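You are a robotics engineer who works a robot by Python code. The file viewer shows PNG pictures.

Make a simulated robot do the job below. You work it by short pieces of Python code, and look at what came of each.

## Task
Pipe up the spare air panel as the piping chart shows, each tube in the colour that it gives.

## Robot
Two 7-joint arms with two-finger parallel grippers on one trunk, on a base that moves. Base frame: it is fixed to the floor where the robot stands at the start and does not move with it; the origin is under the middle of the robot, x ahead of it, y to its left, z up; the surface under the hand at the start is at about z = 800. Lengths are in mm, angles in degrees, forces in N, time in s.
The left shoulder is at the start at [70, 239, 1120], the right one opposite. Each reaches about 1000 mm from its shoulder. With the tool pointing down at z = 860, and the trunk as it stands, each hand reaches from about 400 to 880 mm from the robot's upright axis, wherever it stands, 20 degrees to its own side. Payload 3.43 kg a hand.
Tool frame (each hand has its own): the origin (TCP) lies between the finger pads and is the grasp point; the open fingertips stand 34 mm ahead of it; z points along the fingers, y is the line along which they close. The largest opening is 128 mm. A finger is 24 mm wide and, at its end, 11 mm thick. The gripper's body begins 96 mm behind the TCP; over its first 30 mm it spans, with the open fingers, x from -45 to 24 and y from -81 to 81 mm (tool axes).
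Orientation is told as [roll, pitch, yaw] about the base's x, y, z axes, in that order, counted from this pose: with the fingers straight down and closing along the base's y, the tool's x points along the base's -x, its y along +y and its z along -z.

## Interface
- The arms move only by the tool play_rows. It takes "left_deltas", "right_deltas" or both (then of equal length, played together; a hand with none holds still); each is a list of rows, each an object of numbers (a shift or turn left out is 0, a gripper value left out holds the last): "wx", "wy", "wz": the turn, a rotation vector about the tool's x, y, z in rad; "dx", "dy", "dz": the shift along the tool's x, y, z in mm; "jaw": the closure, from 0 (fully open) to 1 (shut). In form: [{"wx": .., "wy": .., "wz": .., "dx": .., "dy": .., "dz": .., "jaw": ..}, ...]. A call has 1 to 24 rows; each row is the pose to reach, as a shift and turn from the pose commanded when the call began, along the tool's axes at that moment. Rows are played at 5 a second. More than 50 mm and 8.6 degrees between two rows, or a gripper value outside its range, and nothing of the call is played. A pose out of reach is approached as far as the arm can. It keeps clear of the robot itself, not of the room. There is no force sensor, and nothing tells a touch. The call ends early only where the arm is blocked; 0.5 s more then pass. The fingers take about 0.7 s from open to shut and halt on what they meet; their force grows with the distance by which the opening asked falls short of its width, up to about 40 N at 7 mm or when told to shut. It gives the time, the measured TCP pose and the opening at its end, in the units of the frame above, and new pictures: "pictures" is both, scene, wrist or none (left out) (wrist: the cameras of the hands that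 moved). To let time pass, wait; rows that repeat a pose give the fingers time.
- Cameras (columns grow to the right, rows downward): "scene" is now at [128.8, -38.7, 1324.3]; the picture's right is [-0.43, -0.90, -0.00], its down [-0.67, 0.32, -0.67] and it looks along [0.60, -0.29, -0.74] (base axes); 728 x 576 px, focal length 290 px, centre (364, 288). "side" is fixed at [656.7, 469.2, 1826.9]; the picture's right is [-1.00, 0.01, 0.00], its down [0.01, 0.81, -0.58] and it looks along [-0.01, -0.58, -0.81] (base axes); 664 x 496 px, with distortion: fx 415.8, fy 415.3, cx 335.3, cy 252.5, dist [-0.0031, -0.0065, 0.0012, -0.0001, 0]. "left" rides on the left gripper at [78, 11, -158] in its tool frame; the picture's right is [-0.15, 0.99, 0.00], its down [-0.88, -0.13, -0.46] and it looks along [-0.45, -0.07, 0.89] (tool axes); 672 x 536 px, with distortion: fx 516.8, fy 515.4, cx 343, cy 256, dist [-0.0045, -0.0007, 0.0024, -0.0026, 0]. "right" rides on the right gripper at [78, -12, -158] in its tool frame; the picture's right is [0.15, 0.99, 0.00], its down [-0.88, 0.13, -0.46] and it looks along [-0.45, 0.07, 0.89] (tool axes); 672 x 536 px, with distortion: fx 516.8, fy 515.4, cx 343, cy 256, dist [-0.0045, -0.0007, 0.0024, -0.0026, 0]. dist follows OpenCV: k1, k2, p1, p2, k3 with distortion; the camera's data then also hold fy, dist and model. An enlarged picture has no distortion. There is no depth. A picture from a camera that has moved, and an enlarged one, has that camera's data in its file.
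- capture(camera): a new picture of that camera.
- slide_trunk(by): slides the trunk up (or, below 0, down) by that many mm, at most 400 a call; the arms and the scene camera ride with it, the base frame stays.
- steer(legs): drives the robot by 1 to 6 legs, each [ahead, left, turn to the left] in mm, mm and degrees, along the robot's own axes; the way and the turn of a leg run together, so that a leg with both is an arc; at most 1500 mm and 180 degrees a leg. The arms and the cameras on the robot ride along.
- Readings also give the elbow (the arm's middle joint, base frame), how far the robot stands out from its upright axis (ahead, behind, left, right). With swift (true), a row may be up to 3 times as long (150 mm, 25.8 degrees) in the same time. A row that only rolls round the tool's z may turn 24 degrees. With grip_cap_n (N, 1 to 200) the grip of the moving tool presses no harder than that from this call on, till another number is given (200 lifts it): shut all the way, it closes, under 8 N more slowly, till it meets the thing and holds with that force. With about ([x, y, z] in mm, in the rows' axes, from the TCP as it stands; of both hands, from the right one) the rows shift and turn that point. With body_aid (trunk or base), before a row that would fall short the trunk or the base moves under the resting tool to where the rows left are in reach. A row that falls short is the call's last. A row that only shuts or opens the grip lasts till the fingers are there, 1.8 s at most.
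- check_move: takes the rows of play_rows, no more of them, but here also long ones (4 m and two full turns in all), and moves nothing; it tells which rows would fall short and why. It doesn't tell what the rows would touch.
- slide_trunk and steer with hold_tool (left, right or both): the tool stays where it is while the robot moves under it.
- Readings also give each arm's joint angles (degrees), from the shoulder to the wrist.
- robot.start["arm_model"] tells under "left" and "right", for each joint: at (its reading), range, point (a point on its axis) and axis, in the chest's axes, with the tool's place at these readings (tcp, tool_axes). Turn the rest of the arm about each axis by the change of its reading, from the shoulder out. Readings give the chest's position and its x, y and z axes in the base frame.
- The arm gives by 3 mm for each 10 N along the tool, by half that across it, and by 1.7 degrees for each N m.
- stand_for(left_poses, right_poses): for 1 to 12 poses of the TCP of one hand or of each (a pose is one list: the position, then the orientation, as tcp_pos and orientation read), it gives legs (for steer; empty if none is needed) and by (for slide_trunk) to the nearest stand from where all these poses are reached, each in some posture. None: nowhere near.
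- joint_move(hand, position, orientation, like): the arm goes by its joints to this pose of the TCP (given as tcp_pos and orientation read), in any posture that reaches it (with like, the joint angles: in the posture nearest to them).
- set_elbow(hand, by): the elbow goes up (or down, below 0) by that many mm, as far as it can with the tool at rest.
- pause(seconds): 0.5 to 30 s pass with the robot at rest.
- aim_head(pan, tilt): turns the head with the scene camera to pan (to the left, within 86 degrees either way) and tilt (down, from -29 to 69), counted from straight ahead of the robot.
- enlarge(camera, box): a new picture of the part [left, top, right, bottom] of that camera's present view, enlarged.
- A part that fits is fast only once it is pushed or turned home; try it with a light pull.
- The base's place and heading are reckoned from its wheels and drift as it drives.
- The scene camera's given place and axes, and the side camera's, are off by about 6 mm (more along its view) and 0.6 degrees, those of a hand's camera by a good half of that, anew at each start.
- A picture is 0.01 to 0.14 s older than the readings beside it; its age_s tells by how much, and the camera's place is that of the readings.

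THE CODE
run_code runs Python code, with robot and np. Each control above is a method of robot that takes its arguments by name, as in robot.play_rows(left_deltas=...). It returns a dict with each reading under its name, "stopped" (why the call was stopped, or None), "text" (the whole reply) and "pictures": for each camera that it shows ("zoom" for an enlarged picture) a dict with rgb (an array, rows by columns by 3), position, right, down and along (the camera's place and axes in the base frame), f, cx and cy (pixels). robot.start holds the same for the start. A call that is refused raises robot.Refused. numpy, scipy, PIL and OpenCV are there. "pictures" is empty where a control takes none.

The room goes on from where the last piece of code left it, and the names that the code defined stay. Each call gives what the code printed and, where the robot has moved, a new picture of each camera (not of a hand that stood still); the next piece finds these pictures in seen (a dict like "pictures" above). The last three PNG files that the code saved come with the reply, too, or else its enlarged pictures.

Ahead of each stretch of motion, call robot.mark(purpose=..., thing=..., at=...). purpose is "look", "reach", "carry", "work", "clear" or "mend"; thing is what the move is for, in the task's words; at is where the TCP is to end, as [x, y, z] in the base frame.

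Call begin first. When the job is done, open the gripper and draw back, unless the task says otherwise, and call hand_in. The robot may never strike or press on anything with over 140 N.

Request:
begin()

```text
The code runs in /workdir/runs/start0.
t: 0.0
left_tcp_pos: [520.4, -56.7, 1077.7]
left_orientation: [0.0, -0.1, 0.1]
left_finger_gap: 127.8
left_joint angles: [111.6, 9.6, -87.4, 95.2, -68.3, 93.9, -93.1]
left_elbow: [468.3, 278.2, 1278.9]
right_tcp_pos: [341.2, -495.9, 1043.0]
right_orientation: [-0.1, 0.2, 0.0]
right_finger_gap: 127.8
right_joint angles: [43.4, 95.2, -16.3, 127.9, -69.6, 108.6, -141.4]
right_elbow: [73.7, -666.5, 1162.0]
trunk travel left (down, up): [-600.0, 340.0]
robot x, y, heading: [0.4, -0.0, 0.0]
stands out: [575.0, 299.0, 334.0, 746.0]
chest position: [3.8, -2.1, 1119.3]
chest axes: [[1.0, 0.0, -0.003], [0.0, 1.0, 0.0021], [0.003, -0.0021, 1.0]]
head pan, tilt: [-25.7, 47.7]
at 0 s; pictures: scene, right, left, side
```

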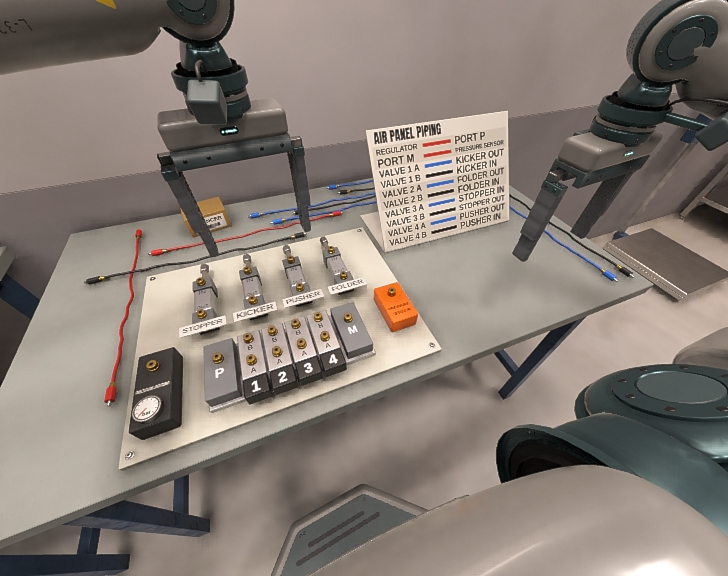

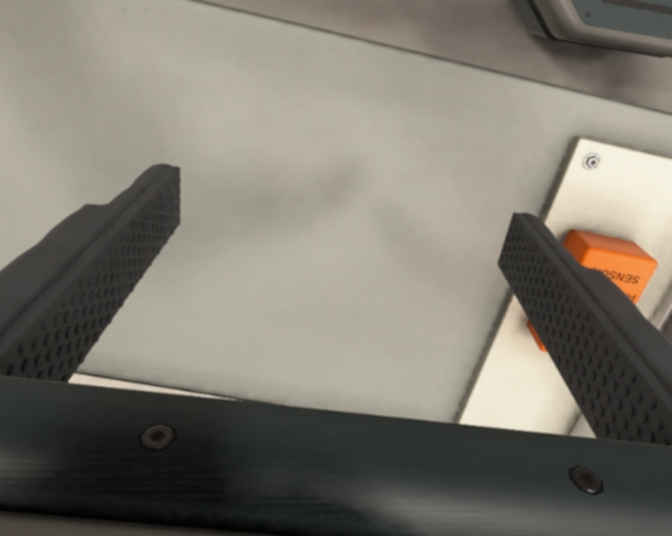

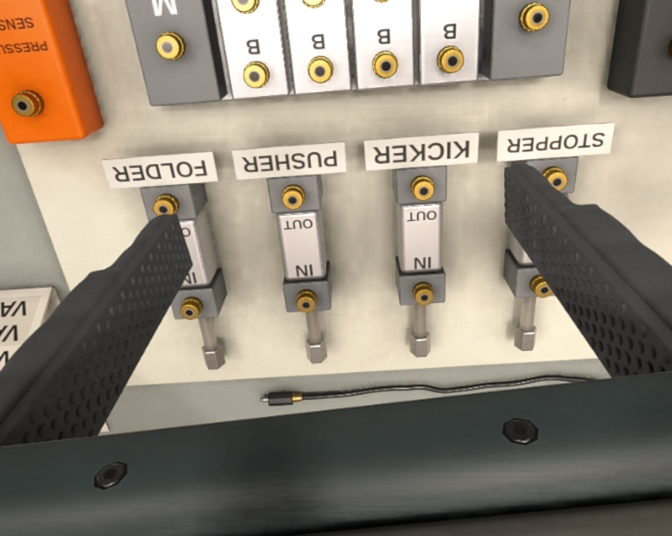

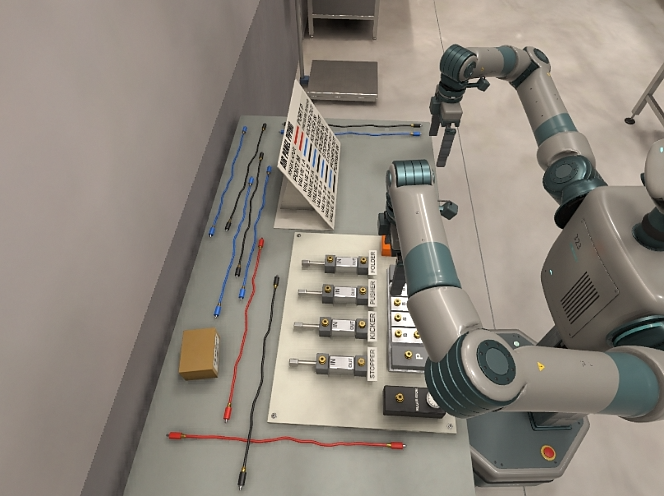

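```python
import numpy as np, cv2
from PIL import Image
print(robot.start.keys())
print({k:v for k,v in robot.start.items() if k not in('pictures','text')})
for k,p in robot.start['pictures'].items():
    print(k,{a:b for a,b in p.items() if a!='rgb'})
r=robot.enlarge(camera='scene',box=[355,100,525,260]); Image.fromarray(r['pictures']['zoom']['rgb']).save('chart.png')
r=robot.enlarge(camera='scene',box=[110,220,450,480]); Image.fromarray(r['pictures']['zoom']['rgb']).save('panel.png')
print({a:b for a,b in r['pictures']['zoom'].items() if a!='rgb'}, r['pictures']['zoom']['rgb'].shape)
r=robot.enlarge(camera='side',box=[150,100,450,496]); Image.fromarray(r['pictures']['zoom']['rgb']).save('side.png')
```

```text
dict_keys(['stopped', 'text', 't', 'left_tcp_pos', 'left_orientation', 'left_finger_gap', 'left_joint angles', 'left_elbow', 'right_tcp_pos', 'right_orientation', 'right_finger_gap', 'right_joint angles', 'right_elbow', 'trunk travel left (down, up)', 'robot x, y, heading', 'stands out', 'chest position', 'chest axes', 'head pan, tilt', 'pictures', 'arm_model'])
{'stopped': None, 't': 0.0, 'left_tcp_pos': [520.4, -56.7, 1077.7], 'left_orientation': [0.0, -0.1, 0.1], 'left_finger_gap': 127.8, 'left_joint angles': [111.6, 9.6, -87.4, 95.2, -68.3, 93.9, -93.1], 'left_elbow': [468.3, 278.2, 1278.9], 'right_tcp_pos': [341.2, -495.9, 1043.0], 'right_orientation': [-0.1, 0.2, 0.0], 'right_finger_gap': 127.8, 'right_joint angles': [43.4, 95.2, -16.3, 127.9, -69.6, 108.6, -141.4], 'right_elbow': [73.7, -666.5, 1162.0], 'trunk travel left (down, up)': [-600.0, 340.0], 'robot x, y, heading': [0.4, -0.0, 0.0], 'stands out': [575.0, 299.0, 334.0, 746.0], 'chest position': [3.8, -2.1, 1119.3], 'chest axes': [[1.0, 0.0, -0.003], [0.0, 1.0, 0.0021], [0.003, -0.0021, 1.0]], 'head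 pan, tilt': [-25.7, 47.7], 'arm_model': {'left': {'at': [111.65, 9.59, -87.42, 95.2, -68.28, 93.91, -93.06], 'range': [[-66.0, 170.0], [-23.0, 147.0], [-147.0, 147.0], [2.0, 144.0], [-164.0, 164.0], [-115.0, 115.0], [-172.0, 172.0]], 'point': [[66.6, 165.6, 0.2], [66.6, 241.8, 0.1], [184.2, 263.3, 47.1], [463.2, 281.3, 160.4], [499.2, 176.6, 180.4], [511.6, -51.4, 196.8], [512.0, -51.6, 141.8]], 'axis': [[0.0, -1.0, 0.0021], [-0.3718, 0.0019, 0.9283], [-0.9154, -0.1673, -0.3662], [0.3783, -0.0462, -0.9245], [-0.0542, 0.9959, -0.072], [0.9985, 0.0548, 0.0056], [-0.0058, 0.0035, 1.0]], 'slides': [False, False, False, False, False, False, False], 'tcp': [513.0, -52.2, -39.1], 'tool_axes': [[-1.0, -0.0014, -0.0058], [-0.0014, 1.0, -0.0035], [0.0058, -0.0035, -1.0]]}, 'right': {'at': [43.4, 95.16, -16.31, 127.85, -69.65, 108.63, -141.43], 'range': [[-66.0, 170.0], [-23.0, 147.0], [-147.0, 147.0], [2.0, 144.0], [-164.0, 164.0], [-115.0, 115.0], [-172.0, 172.0]], 'point': [[66.6, -160.9, 0.9], [66.6, -237.1, 1.1], [58.6, -365.1, 9.7], [69.0, -664.5, 44.8], [164.8, -626.9, 90.4], [334.1, -491.4, 163.9], [334.3, -491.6, 108.9]], 'axis': [[0.0, -1.0, 0.0021], [-0.7245, -0.0014, -0.6893], [-0.062, -0.9958, 0.0672], [-0.4555, 0.0881, 0.8859], [0.7393, 0.5919, 0.3212], [-0.6235, 0.7818, -0.0057], [0.005, -0.0034, -1.0]], 'slides': [False, False, False, False, False, False, False], 'tcp': [335.2, -492.2, -72.1], 'tool_axes': [[-1.0, 0.0, -0.005], [0.0, 1.0, -0.0034], [0.005, -0.0034, -1.0]]}}}
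scene {'position': array([ 128.8,  -38.7, 1324.3]), 'right': array([-4.333e-01, -9.013e-01, -6.000e-04]), 'down': array([-0.6691,  0.3221, -0.6697]), 'along': array([ 0.6038, -0.2898, -0.7426]), 'f': 290.2, 'cx': 364.0, 'cy': 288.0, 'age_s': 0.041}
right {'position': array([ 264.3, -509.1, 1201.7]), 'right': array([-1.477e-01,  9.890e-01,  4.000e-04]), 'down': array([0.8808, 0.1313, 0.4548]), 'along': array([ 0.4498,  0.0675, -0.8906]), 'f': 516.8, 'cx': 343.0, 'cy': 256.0, 'fy': 515.4, 'dist': array([-0.0045, -0.0007,  0.0024, -0.0026,  0.    ]), 'model': 'radial', 'age_s': 0.04}
left {'position': array([ 441.9,  -45.5, 1234.8]), 'right': array([1.436e-01, 9.896e-01, 9.000e-04]), 'down': array([ 0.8809, -0.1282,  0.4556]), 'along': array([ 0.451 , -0.0646, -0.8901]), 'f': 516.8, 'cx': 343.0, 'cy': 256.0, 'fy': 515.4, 'dist': array([-0.0045, -0.0007,  0.0024, -0.0026,  0.    ]), 'model': 'radial', 'age_s': 0.046}
side {'position': array([ 656.7,  469.2, 1826.9]), 'right': array([-1.    ,  0.0097,  0.    ]), 'down': array([ 0.0079,  0.8112, -0.5847]), 'along': array([-0.0057, -0.5846, -0.8113]), 'f': 415.8, 'cx': 335.3, 'cy': 252.5, 'fy': 415.3, 'dist': array([-0.0031, -0.0065,  0.0012, -0.0001,  0.    ]), 'model': 'radial', 'age_s': 0.02}
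{'position': array([ 128.8,  -38.7, 1324.3]), 'right': array([-4.333e-01, -9.013e-01, -6.000e-04]), 'down': array([-0.6691,  0.3221, -0.6697]), 'along': array([ 0.6038, -0.2898, -0.7426]), 'f': 621.3, 'cx': 543.9, 'cy': 155.2, 'age_s': 0.041} (576, 728, 3)
at 0 s; pictures: chart.png, panel.png, side.png
```

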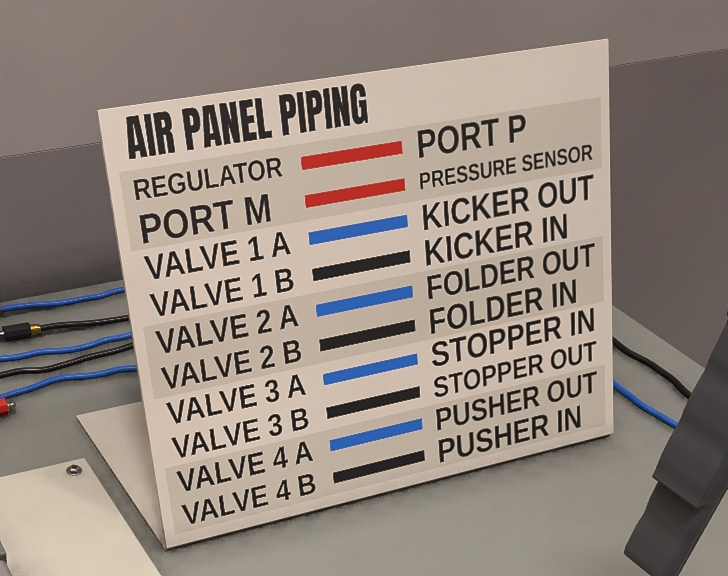

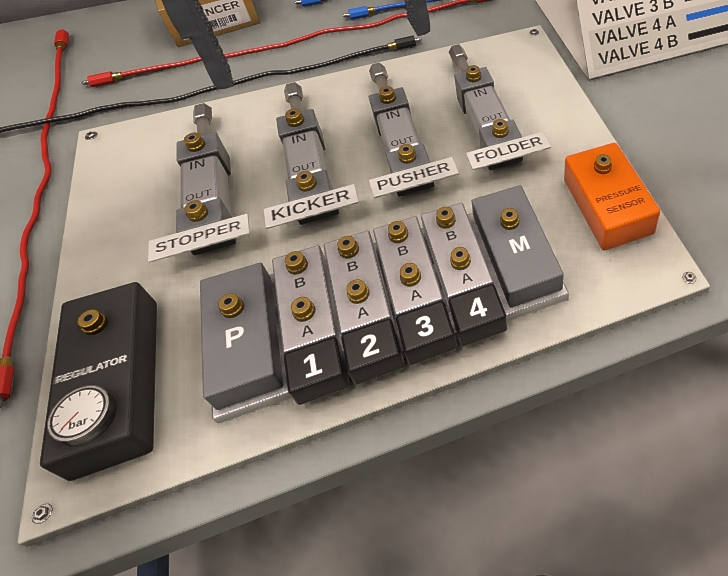

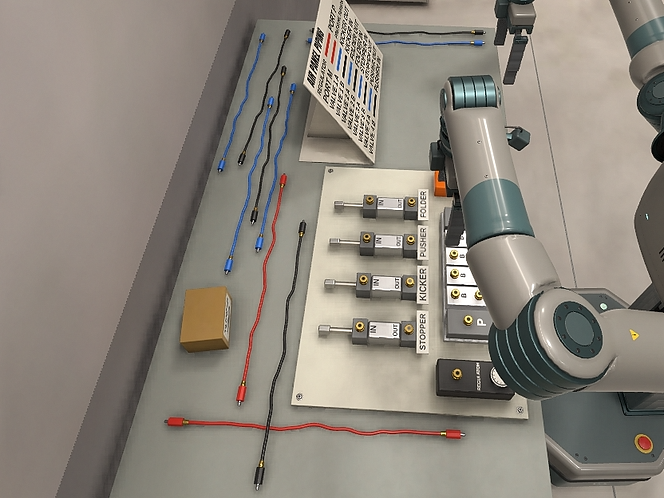

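```python
def zoom(cam,box,name):
    r=robot.enlarge(camera=cam,box=box); p=r['pictures']['zoom']; Image.fromarray(p['rgb']).save(name); return p
z1=zoom('left',[240,350,360,446],'a.png')
z2=zoom('left',[230,150,470,340],'b.png')
z3=zoom('side',[150,395,290,496],'c.png')
```

```text
at 0 s; pictures: a.png, b.png, c.png
```

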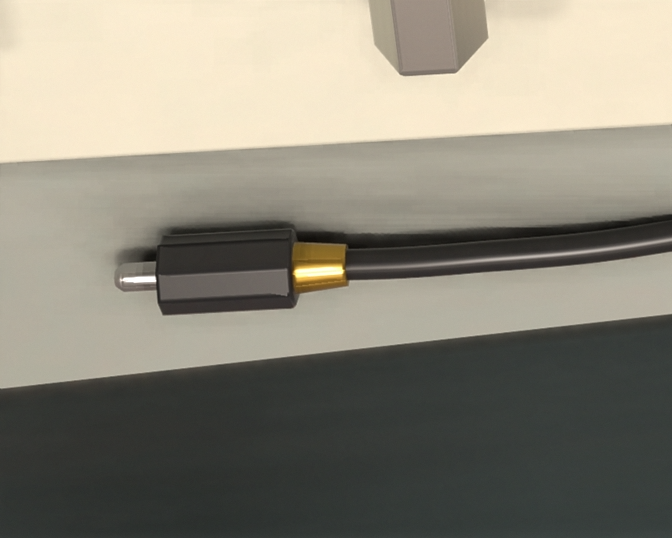

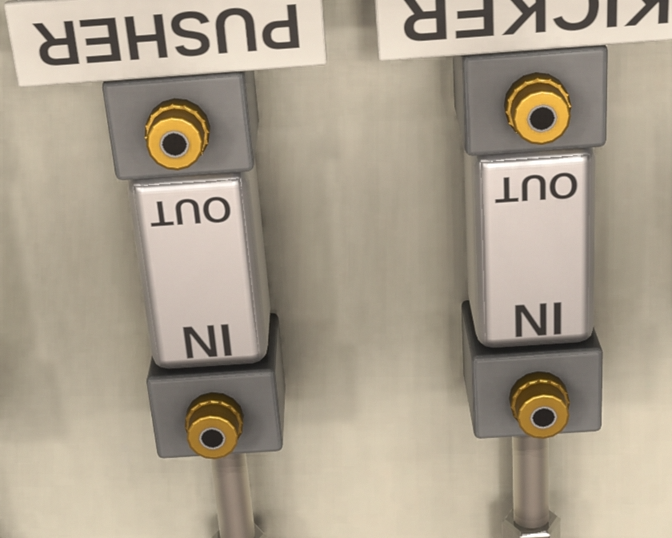

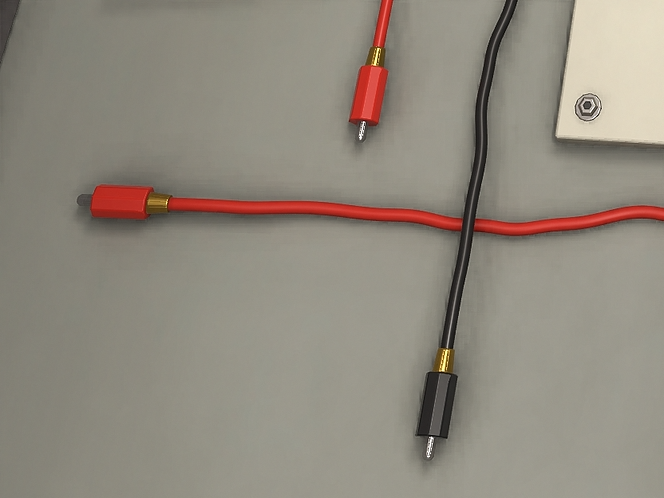

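```python
S0=robot.start['pictures']
z4=zoom('side',[195,110,300,189],'a.png')
z5=zoom('side',[195,215,325,325],'b.png')
z6=zoom('side',[275,95,435,185],'c.png')
```

```text
at 0 s; pictures: a.png, b.png, c.png
```

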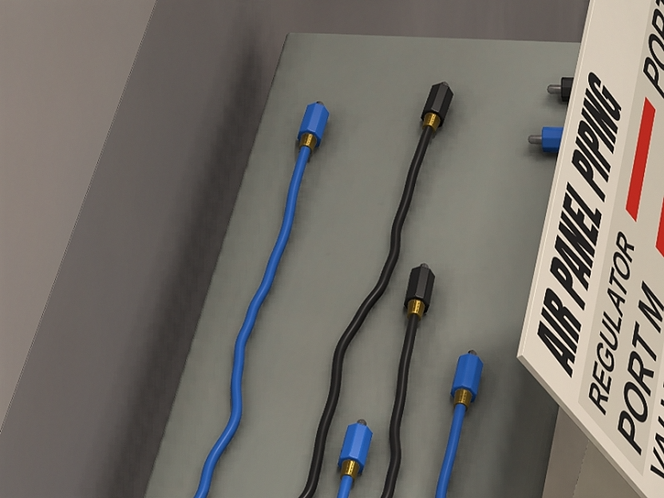

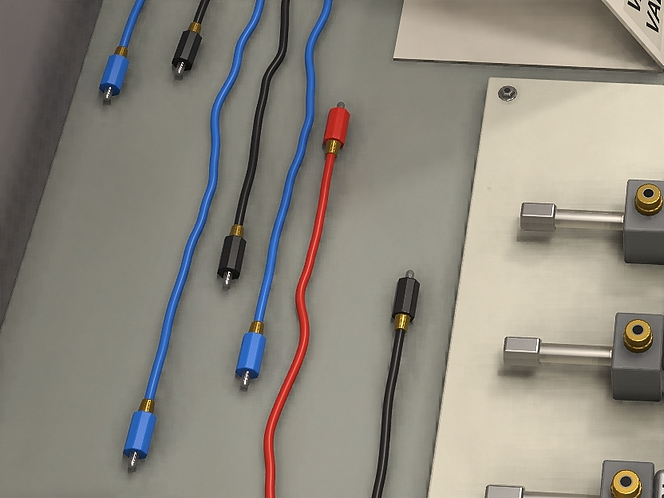

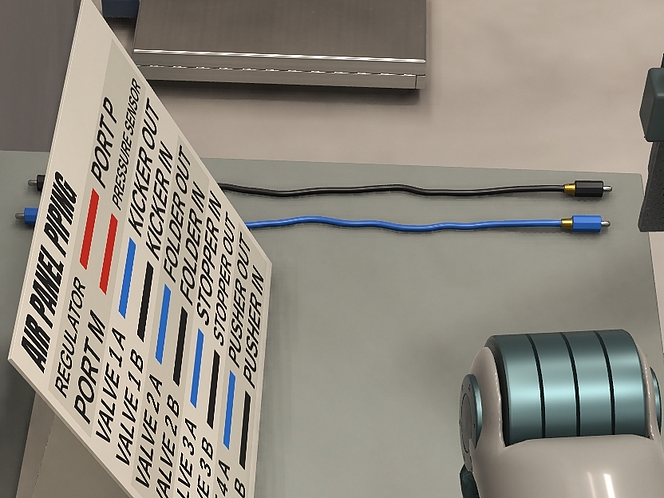

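```python
z7=zoom('scene',[540,200,660,295],'a.png')
z8=zoom('scene',[235,165,385,250],'b.png')
z9=zoom('scene',[70,190,240,320],'c.png')
```

```text
at 0 s; pictures: a.png, b.png, c.png
```

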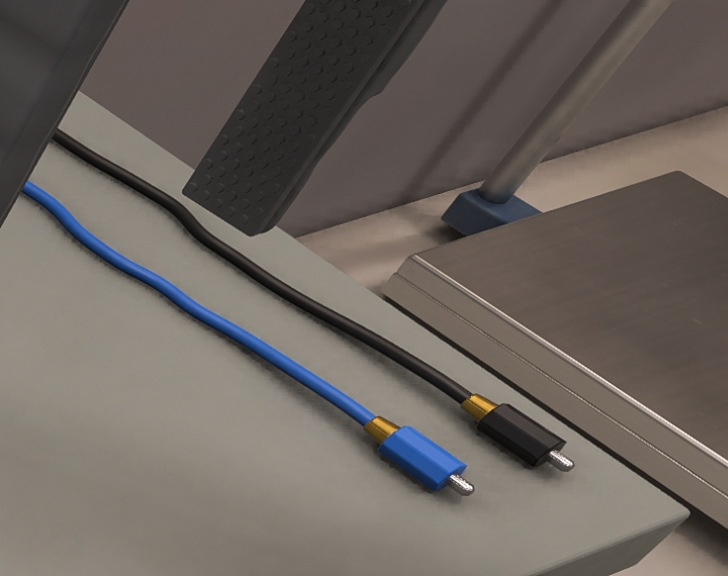

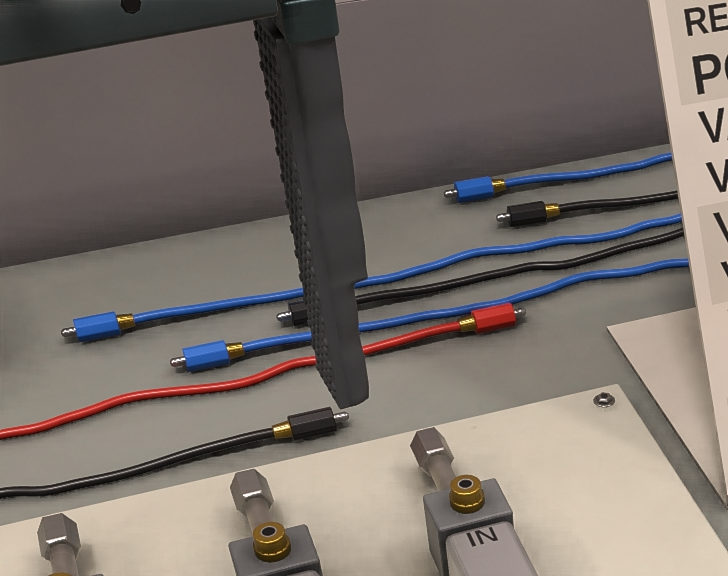

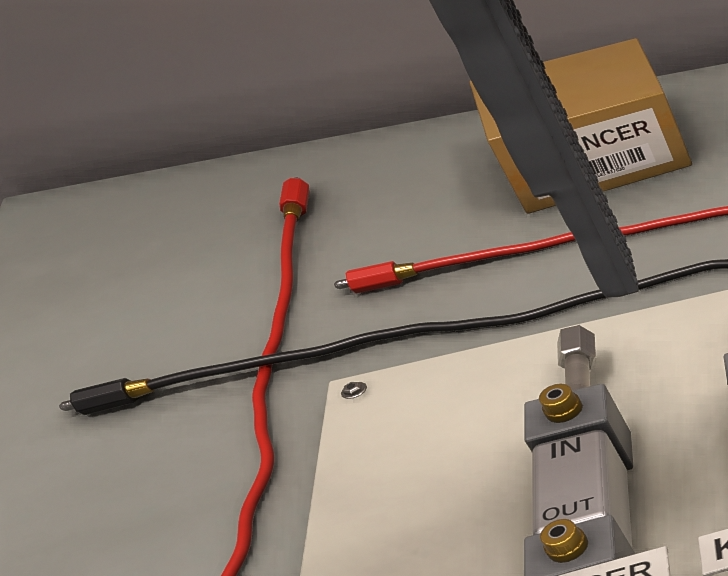

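```python
from scipy.spatial.transform import Rotation as Rot
from scipy.optimize import least_squares
np.set_printoptions(precision=2,suppress=True,linewidth=150)
def camR(p):
    R=np.array([p['right'],p['down'],p['along']],float)
    u,s,vt=np.linalg.svd(R); return u@vt
def ray(p,uv):
    fx=p['f'];fy=p.get('fy',fx)
    if 'dist' in p and p['dist'] is not None:
        K=np.array([[fx,0,p['cx']],[0,fy,p['cy']],[0,0,1.]])
        x,y=cv2.undistortPoints(np.array([[uv]],float),K,np.array(p['dist'],float))[0,0]
    else: x,y=(uv[0]-p['cx'])/fx,(uv[1]-p['cy'])/fy
    d=camR(p).T@np.array([x,y,1.]); return np.array(p['position'],float),d/np.linalg.norm(d)
def proj(p,X):
    X=np.atleast_2d(np.array(X,float)); c=(X-p['position'])@camR(p).T
    fx=p['f'];fy=p.get('fy',fx)
    x,y=c[:,0]/c[:,2],c[:,1]/c[:,2]
    if 'dist' in p and p['dist'] is not None:
        k1,k2,p1,p2,k3=p['dist']; r2=x*x+y*y; k=1+k1*r2+k2*r2*r2
        x,y=x*k+2*p1*x*y+p2*(r2+2*x*x), y*k+p1*(r2+2*y*y)+2*p2*x*y
    o=np.stack([fx*x+p['cx'],fy*y+p['cy']],1); return o[0] if len(o)==1 else o
def onz(p,uv,z):
    o,d=ray(p,uv); return o+d*(z-o[2])/d[2]
def tri(obs):
    A=np.zeros((3,3));b=np.zeros(3);rs=[ray(p,uv) for p,uv in obs]
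    for o,d in rs:
        M=np.eye(3)-np.outer(d,d);A+=M;b+=M@o
    X=np.linalg.solve(A,b); return X,[round(float(np.linalg.norm(np.cross(X-o,d))),1) for o,d in rs]
sc,sd,lf,rt=S0['scene'],S0['side'],S0['left'],S0['right']
obs={'FOLDER_OUT':[(sc,(344,274)),(lf,(166,207)),(sd,(362,260))],
'FOLDER_IN':[(sc,(331,249)),(lf,(189,311)),(sd,(329,258))],
'PUSHER_OUT':[(sc,(300,287)),(lf,(293,198)),(sd,(362,289))],
'PUSHER_IN':[(sc,(291,259)),(lf,(305,303)),(sd,(327,287))],
'KICKER_OUT':[(sc,(253,299)),(lf,(423,189)),(sd,(361,323))],
'KICKER_IN':[(sc,(248,270)),(lf,(424,295)),(sd,(324,321))],
'STOPPER_OUT':[(sc,(201,313)),(lf,(557,180)),(sd,(360,361))],
'STOPPER_IN':[(sc,(201,281)),(lf,(544,289)),(sd,(322,359))],
'P':[(sc,(218,357)),(lf,(537,17)),(sd,(407,353))],
'1B':[(sc,(248,337)),(lf,(453,61)),(sd,(398,334))],
'M':[(sc,(349,316)),(lf,(170,47))],
'SENSOR':[(sc,(392,291)),(lf,(20,105))],
'REG':[(sc,(152,365)),(sd,(399,396))],
'blackplug':[(z8,(313,424)),(z1,(226,272)),(z5,(406,297))],
}
for k,o in obs.items(): print(k,*tri(o))
```

```text
FOLDER_OUT [ 572.91 -203.87  852.23] [3.4, 1.8, 2.1]
FOLDER_IN [ 667.48 -210.1   854.48] [5.2, 3.3, 1.9]
PUSHER_OUT [ 577.37 -102.72  855.82] [6.3, 1.5, 4.8]
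PUSHER_IN [ 672.43 -109.89  857.37] [5.9, 2.0, 3.9]
KICKER_OUT [584.57  -2.24 857.22] [5.0, 1.2, 4.0]
KICKER_IN [679.72  -8.97 856.47] [5.1, 1.2, 4.0]
STOPPER_OUT [591.25  99.3  858.85] [5.0, 0.9, 4.3]
STOPPER_IN [684.95  92.03 859.79] [4.1, 2.4, 2.1]
P [474.41  80.94 859.02] [5.5, 0.7, 5.6]
1B [493.77  26.3  855.83] [3.6, 1.9, 1.8]
M [ 457.53 -165.01  852.84] [2.3, 2.3]
SENSOR [ 478.52 -277.68  855.99] [5.2, 5.2]
REG [504.98 185.2  863.24] [5.3, 5.3]
blackplug [ 820.38 -166.59  804.62] [4.8, 2.7, 2.1]
at 0 s; pictures: none, as the robot has not moved
```

```python
zc=zoom('side',[150,395,290,496],'c.png'); zs=zoom('side',[150,100,450,496],'side.png')
Z=806
ends={'blue1':[(z4,(314,121),(318,102)),(z5,(114,73),(108,100))],
'black1':[(z4,(438,101),(444,82)),(z5,(186,50),(179,75))],
'black2':[(z4,(419,285),(424,264)),(z5,(232,258),(227,287))],
'blue2':[(z4,(356,442),(361,420)),(z5,(140,435),(132,468))],
'blue3':[(z4,(467,373),(473,351)),(z5,(250,354),(245,386))],
'red1':[(z5,(337,125),(341,102)),(zc,(370,95),(361,139))],
'black3':[(z5,(406,297),(410,271)),(zc,(437,405),(429,457))],
'red2':[(zc,(122,202),(78,199)),(zs,(453,434),(466,435))],
'black4':[(z6,(47,182),(27,183)),(z6,(589,188),(611,188))],
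'blue4':[(z6,(36,215),(16,215)),(z6,(586,222),(609,223))]}
for k,v in ends.items():
    c=[onz(p,a,Z) for p,a,b in v]; t=[onz(p,b,Z) for p,a,b in v]
    print(k,c[0],t[0]-c[0],c[1],t[1]-c[1],'len',np.linalg.norm(c[0]-c[1]).round())
print('table',[onz(sd,u,800) for u in [(240,116),(429,122),(125,495),(475,495)]],[onz(sc,u,800) for u in [(71,234),(653,284),(0,550)]])
print('panel',[onz(sd,u,806) for u in [(294,232),(268,420),(456,432)]],[onz(sc,u,806) for u in [(147,276),(119,468),(441,350),(363,226)]])
for n,o in {'chartTL':[(sc,(366,130)),(sd,(277,165))],'chartTR':[(sc,(508,111)),(sd,(296,79))],'chartBL':[(sc,(384,252)),(sd,(334,229))],'chartBR':[(sc,(509,220)),(sd,(341,141))],'foot':[(sc,(360,215)),(sd,(274,226))],'box':[(sc,(219,197)),(sd,(184,330))]}.items(): print(n,*tri(o))
print(tri([(z7,(423,459)),(z6,(586,222))]),tri([(z7,(522,435)),(z6,(589,188))]),tri([(z9,(100,398)),(zc,(437,405))]),tri([(z9,(372,277)),(zc,(370,95))]),tri([(z8,(97,326)),(z5,(140,435))]))
```

```text
blue1 [ 993.7  -857.66  806.  ] [ -0.3  -18.44   0.  ] [1037.12 -353.44  806.  ] [ 0.23 23.79  0.  ] len 506.0
black1 [ 919.28 -876.35  806.  ] [ -2.05 -18.68   0.  ] [ 989.97 -373.65  806.  ] [ 1.69 22.43 -0.  ] len 508.0
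black2 [ 915.09 -707.42  806.  ] [ -1.2  -18.21   0.  ] [ 935.51 -199.01  806.  ] [ 0.38 22.16  0.  ] len 509.0
blue2 [ 937.72 -579.07  806.  ] [ -0.91 -17.23   0.  ] [975.1  -71.09 806.  ] [ 1.35 22.18  0.  ] len 509.0
blue3 [ 881.05 -633.42  806.  ] [ -1.9 -18.   -0. ] [ 915.14 -127.21  806.  ] [ 0.32 22.78  0.  ] len 507.0
red1 [ 877.72 -306.52  806.  ] [ -0.87 -19.83  -0.  ] [908.43 200.   806.  ] [ 1.48 20.96  0.  ] len 507.0
black3 [ 820.63 -168.2   806.  ] [ -1.14 -19.69   0.  ] [858.21 337.88 806.  ] [ 1.09 20.87  0.  ] len 507.0
red2 [1021.79  249.    806.  ] [21.68 -1.57  0.  ] [516.04 274.46 806.  ] [-23.33   1.9    0.  ] len 506.0
black4 [ 834.52 -888.25  806.  ] [18.72  1.31 -0.  ] [ 325.67 -874.37  806.  ] [-20.63   0.2    0.  ] len 509.0
blue4 [ 841.82 -839.88  806.  ] [18.49 -0.18  0.  ] [ 334.62 -824.9   806.  ] [-21.     1.63   0.  ] len 507.0
table [array([1023.85, -948.26,  800.  ]), array([ 273.83, -902.65,  800.  ]), array([1107.27,  366.63,  800.  ]), array([356.01, 373.49, 800.  ])] [array([1118.79,  437.06,  800.  ]), array([ 258.47, -890.03,  800.  ]), array([340.3 , 401.87, 800.  ])]
panel [array([ 778.39, -347.19,  806.  ]), array([812.04, 216.37, 806.  ]), array([375.85, 247.21, 806.  ])] [array([821.91, 230.3 , 806.  ]), array([377.12, 261.7 , 806.  ]), array([ 331.17, -307.9 ,  806.  ]), array([ 775.67, -346.04,  806.  ])]
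chartTL [ 804.45 -370.2  1061.24] [2.2, 2.2]
chartTR [ 773.64 -793.99 1053.64] [0.1, 0.1]
chartBL [ 651.93 -354.09  803.03] [5.0, 5.0]
chartBR [ 623.63 -785.65  795.71] [6.6, 6.6]
foot [ 842.88 -370.75  800.73] [4.5, 4.5]
box [1034.2    11.67  858.  ] [2.4, 2.4]
(array([ 329.11, -847.48,  785.21]), [2.4, 2.4]) (array([ 319.83, -898.7 ,  785.38]), [1.7, 1.7]) (array([854.63, 341.74, 812.91]), [3.6, 3.6]) (array([905.69, 203.79, 810.77]), [2.8, 2.8]) (array([974.31, -69.12, 805.6 ]), [2.0, 2.0])
at 0 s; pictures: c.png, side.png
```

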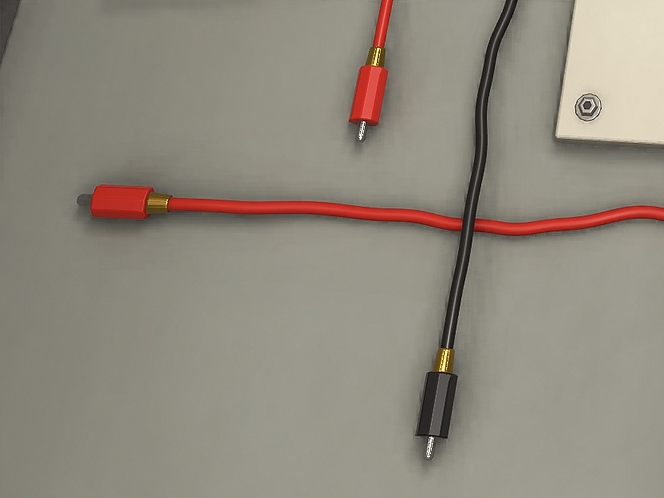

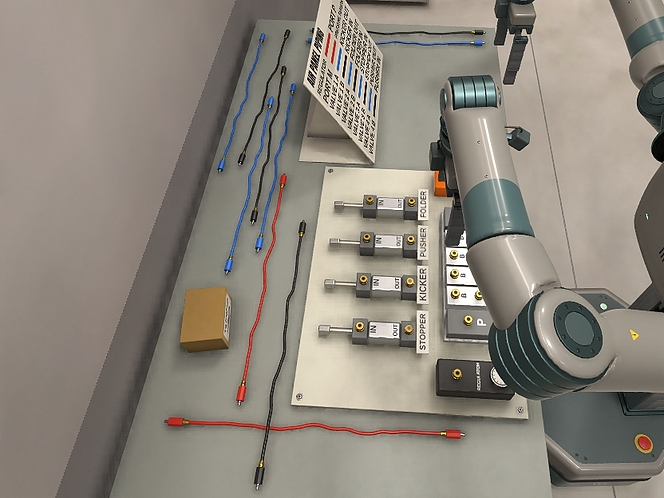

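```python
za=zoom('side',[420,160,664,496],'a.png')
zb=zoom('scene',[0,300,620,576],'b.png')
print([onz(sc,u,0) for u in [(209,530),(100,540),(500,385),(505,395)]])
print([onz(sc,u,200) for u in [(362,486),(290,532),(425,512)]])
print([onz(sd,u,200) for u in [(470,330),(520,330),(590,420),(560,480),(495,482)]])
```

```text
[array([411.05, 429.82,   0.  ]), array([545.93, 771.52,   0.  ]), array([ 371.38, -866.77,    0.  ]), array([ 324.89, -853.38,    0.  ])]
[array([269.63, -98.5 , 200.  ]), array([259.43, 142.89, 200.  ]), array([ 125.45, -244.52,  200.  ])]
[array([  76.47, -291.33,  200.  ]), array([-136.58, -289.28,  200.  ]), array([-301.34,   79.14,  200.  ]), array([-124.2 ,  276.27,  200.  ]), array([103.17, 279.38, 200.  ])]
at 0 s; pictures: a.png, b.png
```

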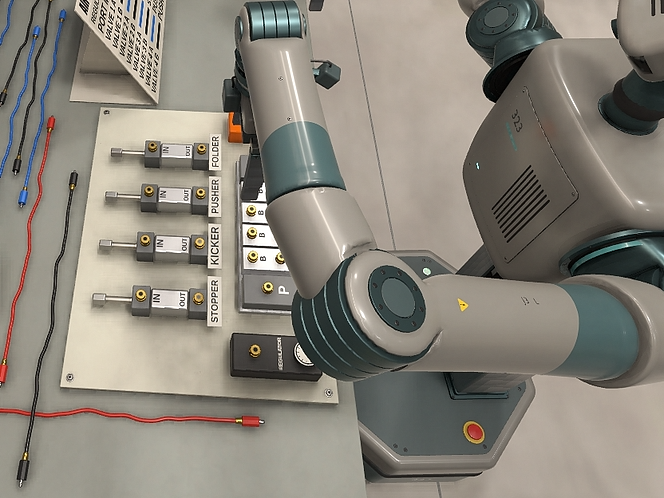

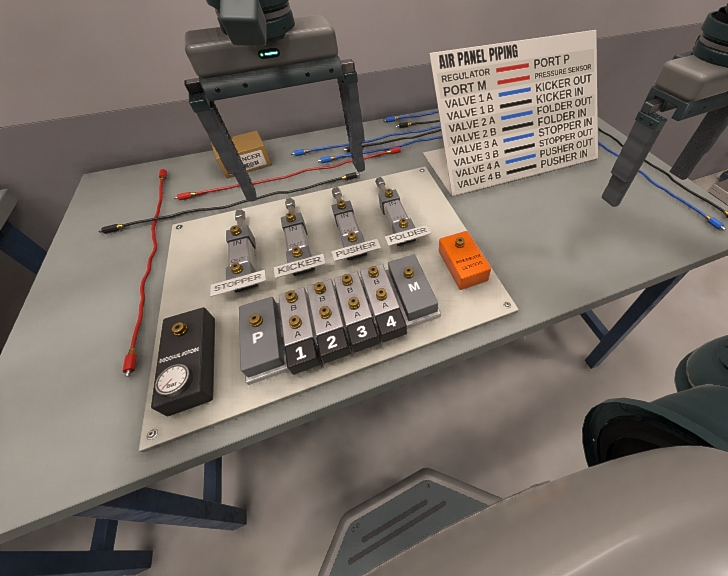

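```python
AM=robot.start['arm_model']
def fk(hand,q,full=False):
    m=AM[hand]; R=np.eye(3); t=np.zeros(3); pts=[]; axs=[]
    for i in range(7):
        p=np.array(m['point'][i]); a=np.array(m['axis'][i]); a=a/np.linalg.norm(a)
        pts.append(R@p+t); axs.append(R@a)
        Ri=Rot.from_rotvec(a*np.radians(q[i]-m['at'][i])).as_matrix()
        t=t+R@(p-Ri@p); R=R@Ri
    T=np.array(m['tool_axes']).T
    P=R@np.array(m['tcp'])+t
    return (P,R@T,np.array(pts),np.array(axs)) if full else (P,R@T)
for h in AM:
    P,R,pts,axs=fk(h,[0]*7,True); print(h,P,'\n',R,'\n',pts,'\n',axs)
R0=np.diag([-1.,1,-1])
def rpy2R(o): return Rot.from_euler('xyz',o,degrees=True).as_matrix()@R0
def R2rpy(R): return Rot.from_matrix(R@R0.T).as_euler('xyz',degrees=True)
print(rpy2R(robot.start['left_orientation']))
import inspect
print([m for m in dir(robot) if not m.startswith('_')])
```

```text
left [   69.66   239.69 -1000.82] 
 [[-1.  0.  0.]
 [ 0.  1. -0.]
 [-0. -0. -1.]] 
 [[  66.6   165.6     0.2 ]
 [  66.66  241.8     0.02]
 [  67.    241.53 -128.44]
 [ 100.57  240.91 -428.23]
 [  68.24  240.72 -535.99]
 [  69.01  240.24 -764.91]
 [  69.16  240.05 -819.92]] 
 [[ 0. -1.  0.]
 [ 1. -0.  0.]
 [-0.  0.  1.]
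 [-0. -1.  0.]
 [-0.  0.  1.]
 [-0. -1.  0.]
 [-0.  0.  1.]]
right [   69.75  -239.13 -1000.  ] 
 [[-1.  0.  0.]
 [ 0.  1. -0.]
 [-0. -0. -1.]] 
 [[  66.6  -160.9     0.9 ]
 [  66.63 -237.1     1.09]
 [  66.97 -237.36 -127.45]
 [ 100.51 -237.95 -427.21]
 [  68.19 -238.24 -535.03]
 [  68.94 -238.66 -763.99]
 [  69.18 -238.8  -818.99]] 
 [[ 0. -1.  0.]
 [-1.  0. -0.]
 [ 0. -0. -1.]
 [-0. -1.  0.]
 [ 0. -0. -1.]
 [-0. -1.  0.]
 [ 0. -0. -1.]]
[[-1. -0.  0.]
 [-0.  1.  0.]
 [-0.  0. -1.]]
['Refused', 'start']
at 0 s; pictures: none, as the robot has not moved
```

```python
za=zoom('scene',[120,0,360,260],'a.png')
zb=zoom('scene',[490,0,728,270],'b.png')
zc2=zoom('side',[380,30,664,340],'c.png')
```

```text
at 0 s; pictures: a.png, b.png, c.png
```

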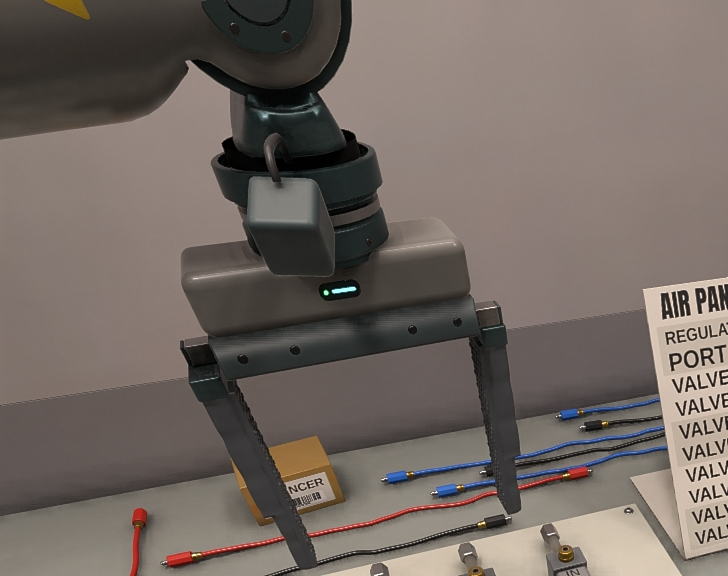

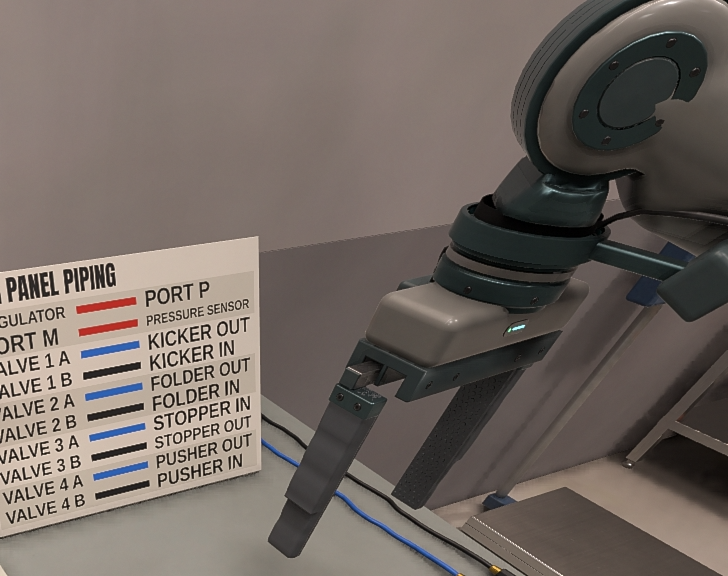

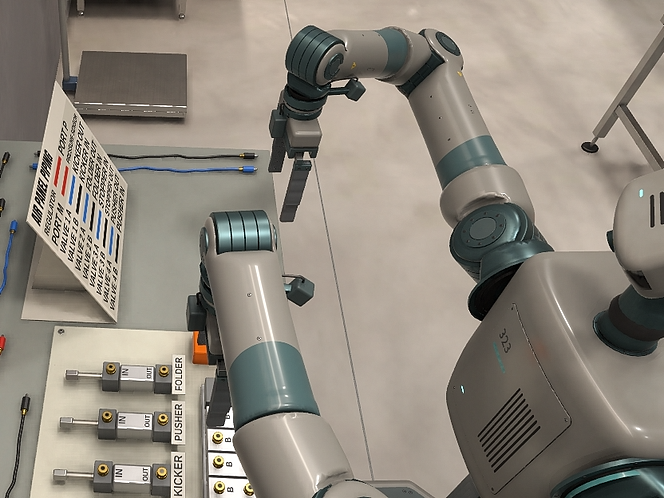

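```python
def ony(p,uv,y):
    o,d=ray(p,uv); return o+d*(y-o[1])/d[1]
for u in [(462,390),(505,415),(445,400),(470,470),(455,440)]: print(u,ony(zc2,u,0),ony(zc2,u,-80),ony(zc2,u,80))
LIM=np.array(AM['left']['range'])
def ik(hand,P,R,chest,q0=None,n=12,seed=0,elbow_w=0.02):
    rng=np.random.default_rng(seed); out=[]
    Pc=np.array(P,float)-chest; mid=LIM.mean(1); half=(LIM[:,1]-LIM[:,0])/2
    def f(q):
        p,r=fk(hand,q)
        return np.r_[p-Pc,Rot.from_matrix(r@R.T).as_rotvec()*300,0.5*((q-mid)/half)**3]
    for i in range(n):
        s=np.array(q0,float) if (q0 is not None and i==0) else mid+half*rng.uniform(-.8,.8,7)
        r=least_squares(f,np.clip(s,LIM[:,0]+1.1,LIM[:,1]-1.1),bounds=(LIM[:,0]+1,LIM[:,1]-1),max_nfev=60)
        out.append((np.linalg.norm(r.fun[:6]),r.cost,r.x))
    out.sort(key=lambda o:o[1]); return out
def Rgrip(a,n,phi,cfg='U'):
    # a: plug axis to tip; n: side away from which the fingers point (table normal at pick-up / lean side at insertion)
    a=np.array(a,float);a/=np.linalg.norm(a);n=np.array(n,float);n=n-a*(n@a);n/=np.linalg.norm(n)
    f=np.radians(phi); z=a*np.cos(f)-n*np.sin(f); x=a*np.sin(f)+n*np.cos(f)
    if cfg=='T': x=-x
    return np.array([x,np.cross(z,x),z]).T
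import time; t0=time.time()
chest=np.array([160,-50,1170.])
for cfg in 'UT':
  for hand,P,a,n in [('left',(908,200,806),(0,1,0),(0,0,1)),('right',(878,-307,806),(0,-1,0),(0,0,1)),('left',(457,-165,870),(0,0,-1),(0,1,0)),('right',(478,-278,870),(0,0,-1),(0,-1,0))]:
    R=Rgrip(a,n,40,cfg); o=ik(hand,np.array(P)-R[:,2]*28,R,chest,n=8)
    seenq=[]
    for e,c,q in o:
        if e<2 and all(np.abs(q-s).max()>20 for s in seenq):
            seenq.append(q); print(cfg,hand,P,round(e,1),q.round(),fk(hand,q,True)[2][3].round()+chest)
    if not seenq: print(cfg,hand,P,'none',o[0][0])
print(time.time()-t0)
```

```text
(462, 390) [ 202.23   -0.   1099.06] [124.74 -80.   974.96] [ 279.71   80.   1223.16]
(505, 415) [ 114.7     0.   1033.99] [ 22.29 -80.   898.8 ] [ 207.11   80.   1169.18]
(445, 400) [ 214.81    0.   1074.67] [139.47 -80.   946.42] [ 290.16   80.   1202.93]
(470, 470) [ 89.5    0.   862.46] [ -7.21 -80.   698.02] [ 186.21   80.   1026.9 ]
(455, 440) [155.13   0.   962.87] [ 69.61 -80.   815.55] [ 240.65   80.   1110.19]
U left (908, 200, 806) 0.0 [  55.  -11.  -15.   44.  -45. -110.  -85.] [587. 101. 954.]
U left (908, 200, 806) 0.0 [  80.    3. -109.   44. -119.  105.  133.] [ 648.  183. 1089.]
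U left (908, 200, 806) 0.0 [ 54. -15.  -3.  44. 122. 106.  91.] [580.  77. 954.]
U right (878, -307, 806) 0.0 [  86.    7. -119.   57. -108.  102.  143.] [ 653. -309. 1123.]
U right (878, -307, 806) 0.0 [  47.  -15.   -4.   57.  -59. -109.  -95.] [ 553. -177.  915.]
U right (878, -307, 806) 0.0 [ 47. -17.  -0.  57. 116. 107.  84.] [ 551. -165.  917.]
U left (457, -165, 870) none 3.5722915805871347
U right (478, -278, 870) 2.0 [ 40.  86. -61. 143. -81.  49. 135.] [ 278. -712. 1136.]
U right (478, -278, 870) 2.0 [  8.  82. -25. 143. -82.  55. 137.] [ 266. -709. 1102.]
T left (908, 200, 806) 0.0 [  83.    2. -118.   44. -110.  101.  -45.] [ 651.  175. 1106.]
T left (908, 200, 806) 0.0 [  54.  -13.   -8.   44.  -52. -108.   93.] [583.  88. 954.]
T left (908, 200, 806) 0.0 [ 54. -15.  -3.  44. 123. 106. -89.] [580.  78. 954.]
T right (878, -307, 806) 0.0 [  86.    7. -120.   57. -107.  102.  -37.] [ 653. -309. 1125.]
T right (878, -307, 806) 0.0 [  47.  -15.   -3.   57.  -60. -109.   85.] [ 553. -174.  915.]
T right (878, -307, 806) 0.0 [ 47. -16.  -2.  57. 118. 108. -96.] [ 551. -169.  916.]
T left (457, -165, 870) none 3.7351351506232175
T right (478, -278, 870) 2.0 [ 31.  85. -50. 143. -81.  50. -44.] [ 276. -712. 1130.]
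T right (478, -278, 870) 2.0 [ -3.  75. -10. 143. -83.  63. -42.] [ 254. -700. 1056.]
T right (478, -278, 870) 2.0 [-43. 140. -14. 143.  62.  17. 171.] [ 470. -567. 1388.]
10.002529621124268
at 0 s; pictures: none, as the robot has not moved
```

```python
import datetime; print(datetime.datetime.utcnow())
PORT={'FOLDER_OUT':[572.9,-203.9,856],'FOLDER_IN':[667.5,-210,856],'PUSHER_OUT':[577.4,-102.7,856],'PUSHER_IN':[672.4,-109.9,856],'KICKER_OUT':[584.6,-2.2,856],'KICKER_IN':[679.7,-9,856],'STOPPER_OUT':[591.2,99.3,856],'STOPPER_IN':[685,92,856],'P':[474.4,81,856],'M':[457.5,-165,856],'SENSOR':[478.5,-277.7,856],'REG':[505,185,860]}
for n,u in {'1B':(248,337),'2B':(272,330),'3B':(295,323),'4B':(318,316),'1A':(251,358),'2A':(277,350),'3A':(301,342),'4A':(325,334)}.items():
    PORT[n]=list(onz(sc,u,856)+np.array([-2,-4,0]))
PORT={k:np.array(v,float) for k,v in PORT.items()}
def zoomat(cam,base,X,k=6):
    H,W=base['rgb'].shape[:2]; u=proj(base,X); w,h=W/k,H/k
    l=float(np.clip(u[0]-w/2,0,W-w)); t=float(np.clip(u[1]-h/2,0,H-h))
    return robot.enlarge(camera=cam,box=[round(l),round(t),round(l+w),round(t+h)])['pictures']['zoom']
def findhole(p,X,search=10):
    im=p['rgb'].astype(float); u=proj(p,X); s=p['f']/np.linalg.norm(X-p['position'])
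    r,g,b=im[...,0],im[...,1],im[...,2]
    brass=((r-b)>0.42*r)&(r>55)&(g>0.58*r)&(g<0.92*r)
    brass=cv2.morphologyEx(brass.astype(np.uint8),cv2.MORPH_CLOSE,np.ones((3,3)))
    n,lab,st,ce=cv2.connectedComponentsWithStats(1-brass,connectivity=4)
    best=None
    for i in range(1,n):
        A=st[i,4]/s/s
        if 12<A<70 and np.linalg.norm(ce[i]-u)<search*s:
            m=(lab==i)
            if im[m].mean(1).min()>90: continue
            d=np.linalg.norm(ce[i]-u)
            if best is None or d<best[0]: best=(d,ce[i],A,st[i,2]/s)
    return best
OBS=[]; tiles=[]
for cam,base in [('scene',sc),('side',sd),('left',lf)]:
    for n,X in PORT.items():
        u=proj(base,X); H,W=base['rgb'].shape[:2]
        if not(0<u[0]<W and 0<u[1]<H): continue
        p=zoomat(cam,base,X); b=findhole(p,X)
        if b is not None:
            OBS.append((cam,n,{k:v for k,v in p.items() if k!='rgb'},b[1]))
            c=b[1].round().astype(int); t=cv2.getRectSubPix(p['rgb'],(100,100),tuple(b[1].astype(float))).copy(); t[50,:]=t[:,50]=(0,255,0); tiles.append(t)
        print(cam,n,None if b is None else (b[1].round(1),round(b[2],1),round(b[3],1)))
while len(tiles)%8: tiles.append(tiles[0]*0)
Image.fromarray(np.vstack([np.hstack(tiles[i:i+8]) for i in range(0,len(tiles),8)])).save('t.png')
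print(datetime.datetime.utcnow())
```

```text
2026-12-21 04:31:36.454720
scene FOLDER_OUT (array([354.3, 295.3]), np.float64(37.9), np.float64(8.1))
scene FOLDER_IN (array([354. , 292.5]), np.float64(34.1), np.float64(8.0))
scene PUSHER_OUT (array([348.8, 288.4]), np.float64(39.9), np.float64(8.3))
scene PUSHER_IN (array([350.5, 285.5]), np.float64(38.1), np.float64(8.3))
scene KICKER_OUT (array([345.2, 287. ]), np.float64(44.9), np.float64(8.7))
scene KICKER_IN (array([346.5, 289. ]), np.float64(42.5), np.float64(9.1))
scene STOPPER_OUT (array([343.5, 286.5]), np.float64(54.8), np.float64(10.0))
scene STOPPER_IN (array([342.8, 279.9]), np.float64(49.7), np.float64(9.8))
scene P (array([336.1, 294.6]), np.float64(60.1), np.float64(10.0))
scene M (array([351. , 296.9]), np.float64(41.5), np.float64(7.8))
scene SENSOR (array([354.2, 293.5]), np.float64(38.0), np.float64(8.0))
scene REG None
scene 1B (array([343.4, 282.3]), np.float64(50.9), np.float64(8.9))
scene 2B (array([346.4, 280.1]), np.float64(47.8), np.float64(8.8))
scene 3B (array([349.3, 279.8]), np.float64(43.9), np.float64(8.4))
scene 4B (array([346.7, 281.1]), np.float64(42.0), np.float64(8.1))
scene 1A (array([344.4, 286.5]), np.float64(55.6), np.float64(9.1))
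scene 2A (array([343.5, 285. ]), np.float64(50.7), np.float64(9.0))
scene 3A (array([347.9, 285.6]), np.float64(47.9), np.float64(8.7))
scene 4A (array([346.1, 288.4]), np.float64(45.0), np.float64(8.1))
side FOLDER_OUT (array([337.3, 244.1]), np.float64(40.0), np.float64(7.6))
side FOLDER_IN (array([334.5, 243.5]), np.float64(40.9), np.float64(7.6))
side PUSHER_OUT (array([333.7, 243.1]), np.float64(41.9), np.float64(7.7))
side PUSHER_IN (array([332.2, 244.2]), np.float64(41.7), np.float64(7.7))
side KICKER_OUT None
side KICKER_IN (array([334.2, 241.7]), np.float64(44.9), np.float64(7.8))
side STOPPER_OUT (array([333.7, 236.3]), np.float64(50.6), np.float64(8.3))
side STOPPER_IN (array([331.9, 238.6]), np.float64(49.0), np.float64(7.9))
side P (array([333.6, 237.4]), np.float64(63.9), np.float64(9.4))
side M None
side SENSOR None
side REG (array([328.5, 237.4]), np.float64(53.9), np.float64(8.2))
side 1B None
side 2B None
side 3B None
side 4B None
side 1A None
side 2A None
side 3A None
side 4A None
left FOLDER_OUT None
left FOLDER_IN (array([318.4, 281.8]), np.float64(46.7), np.float64(8.5))
left PUSHER_OUT (array([320. , 286.5]), np.float64(48.0), np.float64(8.3))
left PUSHER_IN (array([329.3, 293.7]), np.float64(42.9), np.float64(8.1))
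left KICKER_OUT (array([334.1, 285.5]), np.float64(49.2), np.float64(8.3))
left KICKER_IN (array([331.9, 294.9]), np.float64(44.2), np.float64(8.3))
left STOPPER_OUT None
left STOPPER_IN (array([337.5, 303.7]), np.float64(50.2), np.float64(8.9))
left P None
left M None
left SENSOR None
left 1B (array([320. , 309.5]), np.float64(64.2), np.float64(9.0))
left 2B (array([310.7, 315.9]), np.float64(60.9), np.float64(8.8))
left 3B (array([304.6, 319.4]), np.float64(59.6), np.float64(8.8))
left 4B (array([313.1, 323.6]), np.float64(60.2), np.float64(8.7))
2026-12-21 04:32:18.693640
at 0 s; pictures: t.png
```

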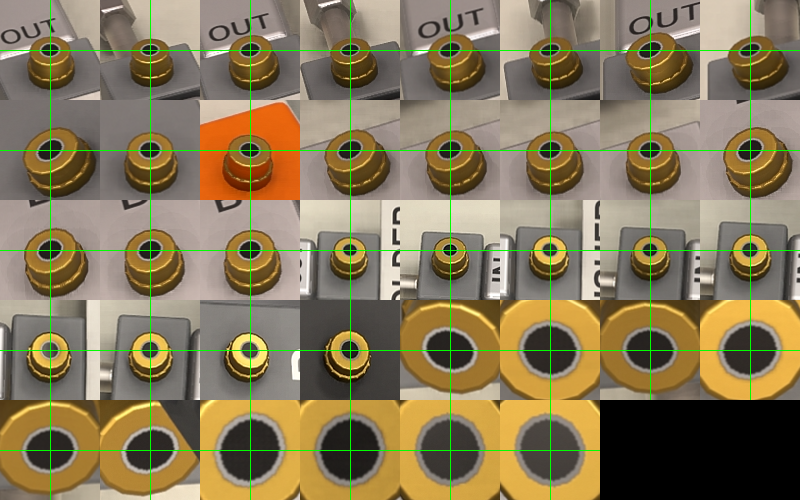

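```python
from PIL import ImageDraw
def tool(r,h): return np.array(r[h+'_tcp_pos'],float),rpy2R(r[h+'_orientation'])
def sheet(ps,name,cols=2,marks=None,size=None):
    ims=[]
    for i,p in enumerate(ps):
        im=Image.fromarray(p['rgb']).copy(); d=ImageDraw.Draw(im)
        if marks is not None and marks[i] is not None and len(marks[i]):
            for u in np.atleast_2d(proj(p,marks[i])): d.ellipse([u[0]-2,u[1]-2,u[0]+2,u[1]+2],outline=(0,255,0))
        ims.append(im)
    W=max(i.width for i in ims);H=max(i.height for i in ims)
    o=Image.new('RGB',(W*min(cols,len(ims)),H*((len(ims)+cols-1)//cols)))
    for i,im in enumerate(ims): o.paste(im,((i%cols)*W,(i//cols)*H))
    if size: o=o.resize((int(o.width*size),int(o.height*size)),Image.LANCZOS)
    o.save(name)
def tips(r,h,s):
    P,R=tool(r,h); g=r[h+'_finger_gap']/2
    return np.array([P+R@np.array([x,s*y,34]) for x in(12,-12) for y in (g,g+11)])
st=robot.start; FZ={}
for nm,lst in {'a.png':[('left',lf,'left',-1),('left',lf,'left',1),('right',rt,'right',-1),('right',rt,'right',1)],'b.png':[('scene',sc,'left',-1),('scene',sc,'left',1),('scene',sc,'right',1),('side',sd,'right',1)]}.items():
    ps=[];ms=[]
    for cam,b,h,s in lst:
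        T=tips(st,h,s); p=zoomat(cam,b,T.mean(0)); ps.append(p); ms.append(T); FZ[(cam,h,s)]=p; print(cam,h,s,proj(p,T).round().tolist())
    sheet(ps,nm,2,ms)
```

```text
left left -1 [[366.0, 97.0], [207.0, 119.0], [464.0, 412.0], [313.0, 432.0]]
left left 1 [[251.0, 105.0], [425.0, 80.0], [253.0, 446.0], [418.0, 424.0]]
right right -1 [[425.0, 103.0], [250.0, 78.0], [422.0, 448.0], [255.0, 426.0]]
right right 1 [[308.0, 99.0], [466.0, 121.0], [208.0, 413.0], [358.0, 433.0]]
scene left -1 [[358.0, 317.0], [398.0, 306.0], [331.0, 269.0], [369.0, 258.0]]
scene left 1 [[393.0, 312.0], [346.0, 325.0], [380.0, 255.0], [334.0, 267.0]]
scene right 1 [[413.0, 308.0], [383.0, 320.0], [346.0, 256.0], [316.0, 268.0]]
side right 1 [[354.0, 241.0], [358.0, 257.0], [305.0, 242.0], [308.0, 258.0]]
at 0 s; pictures: a.png, b.png
```

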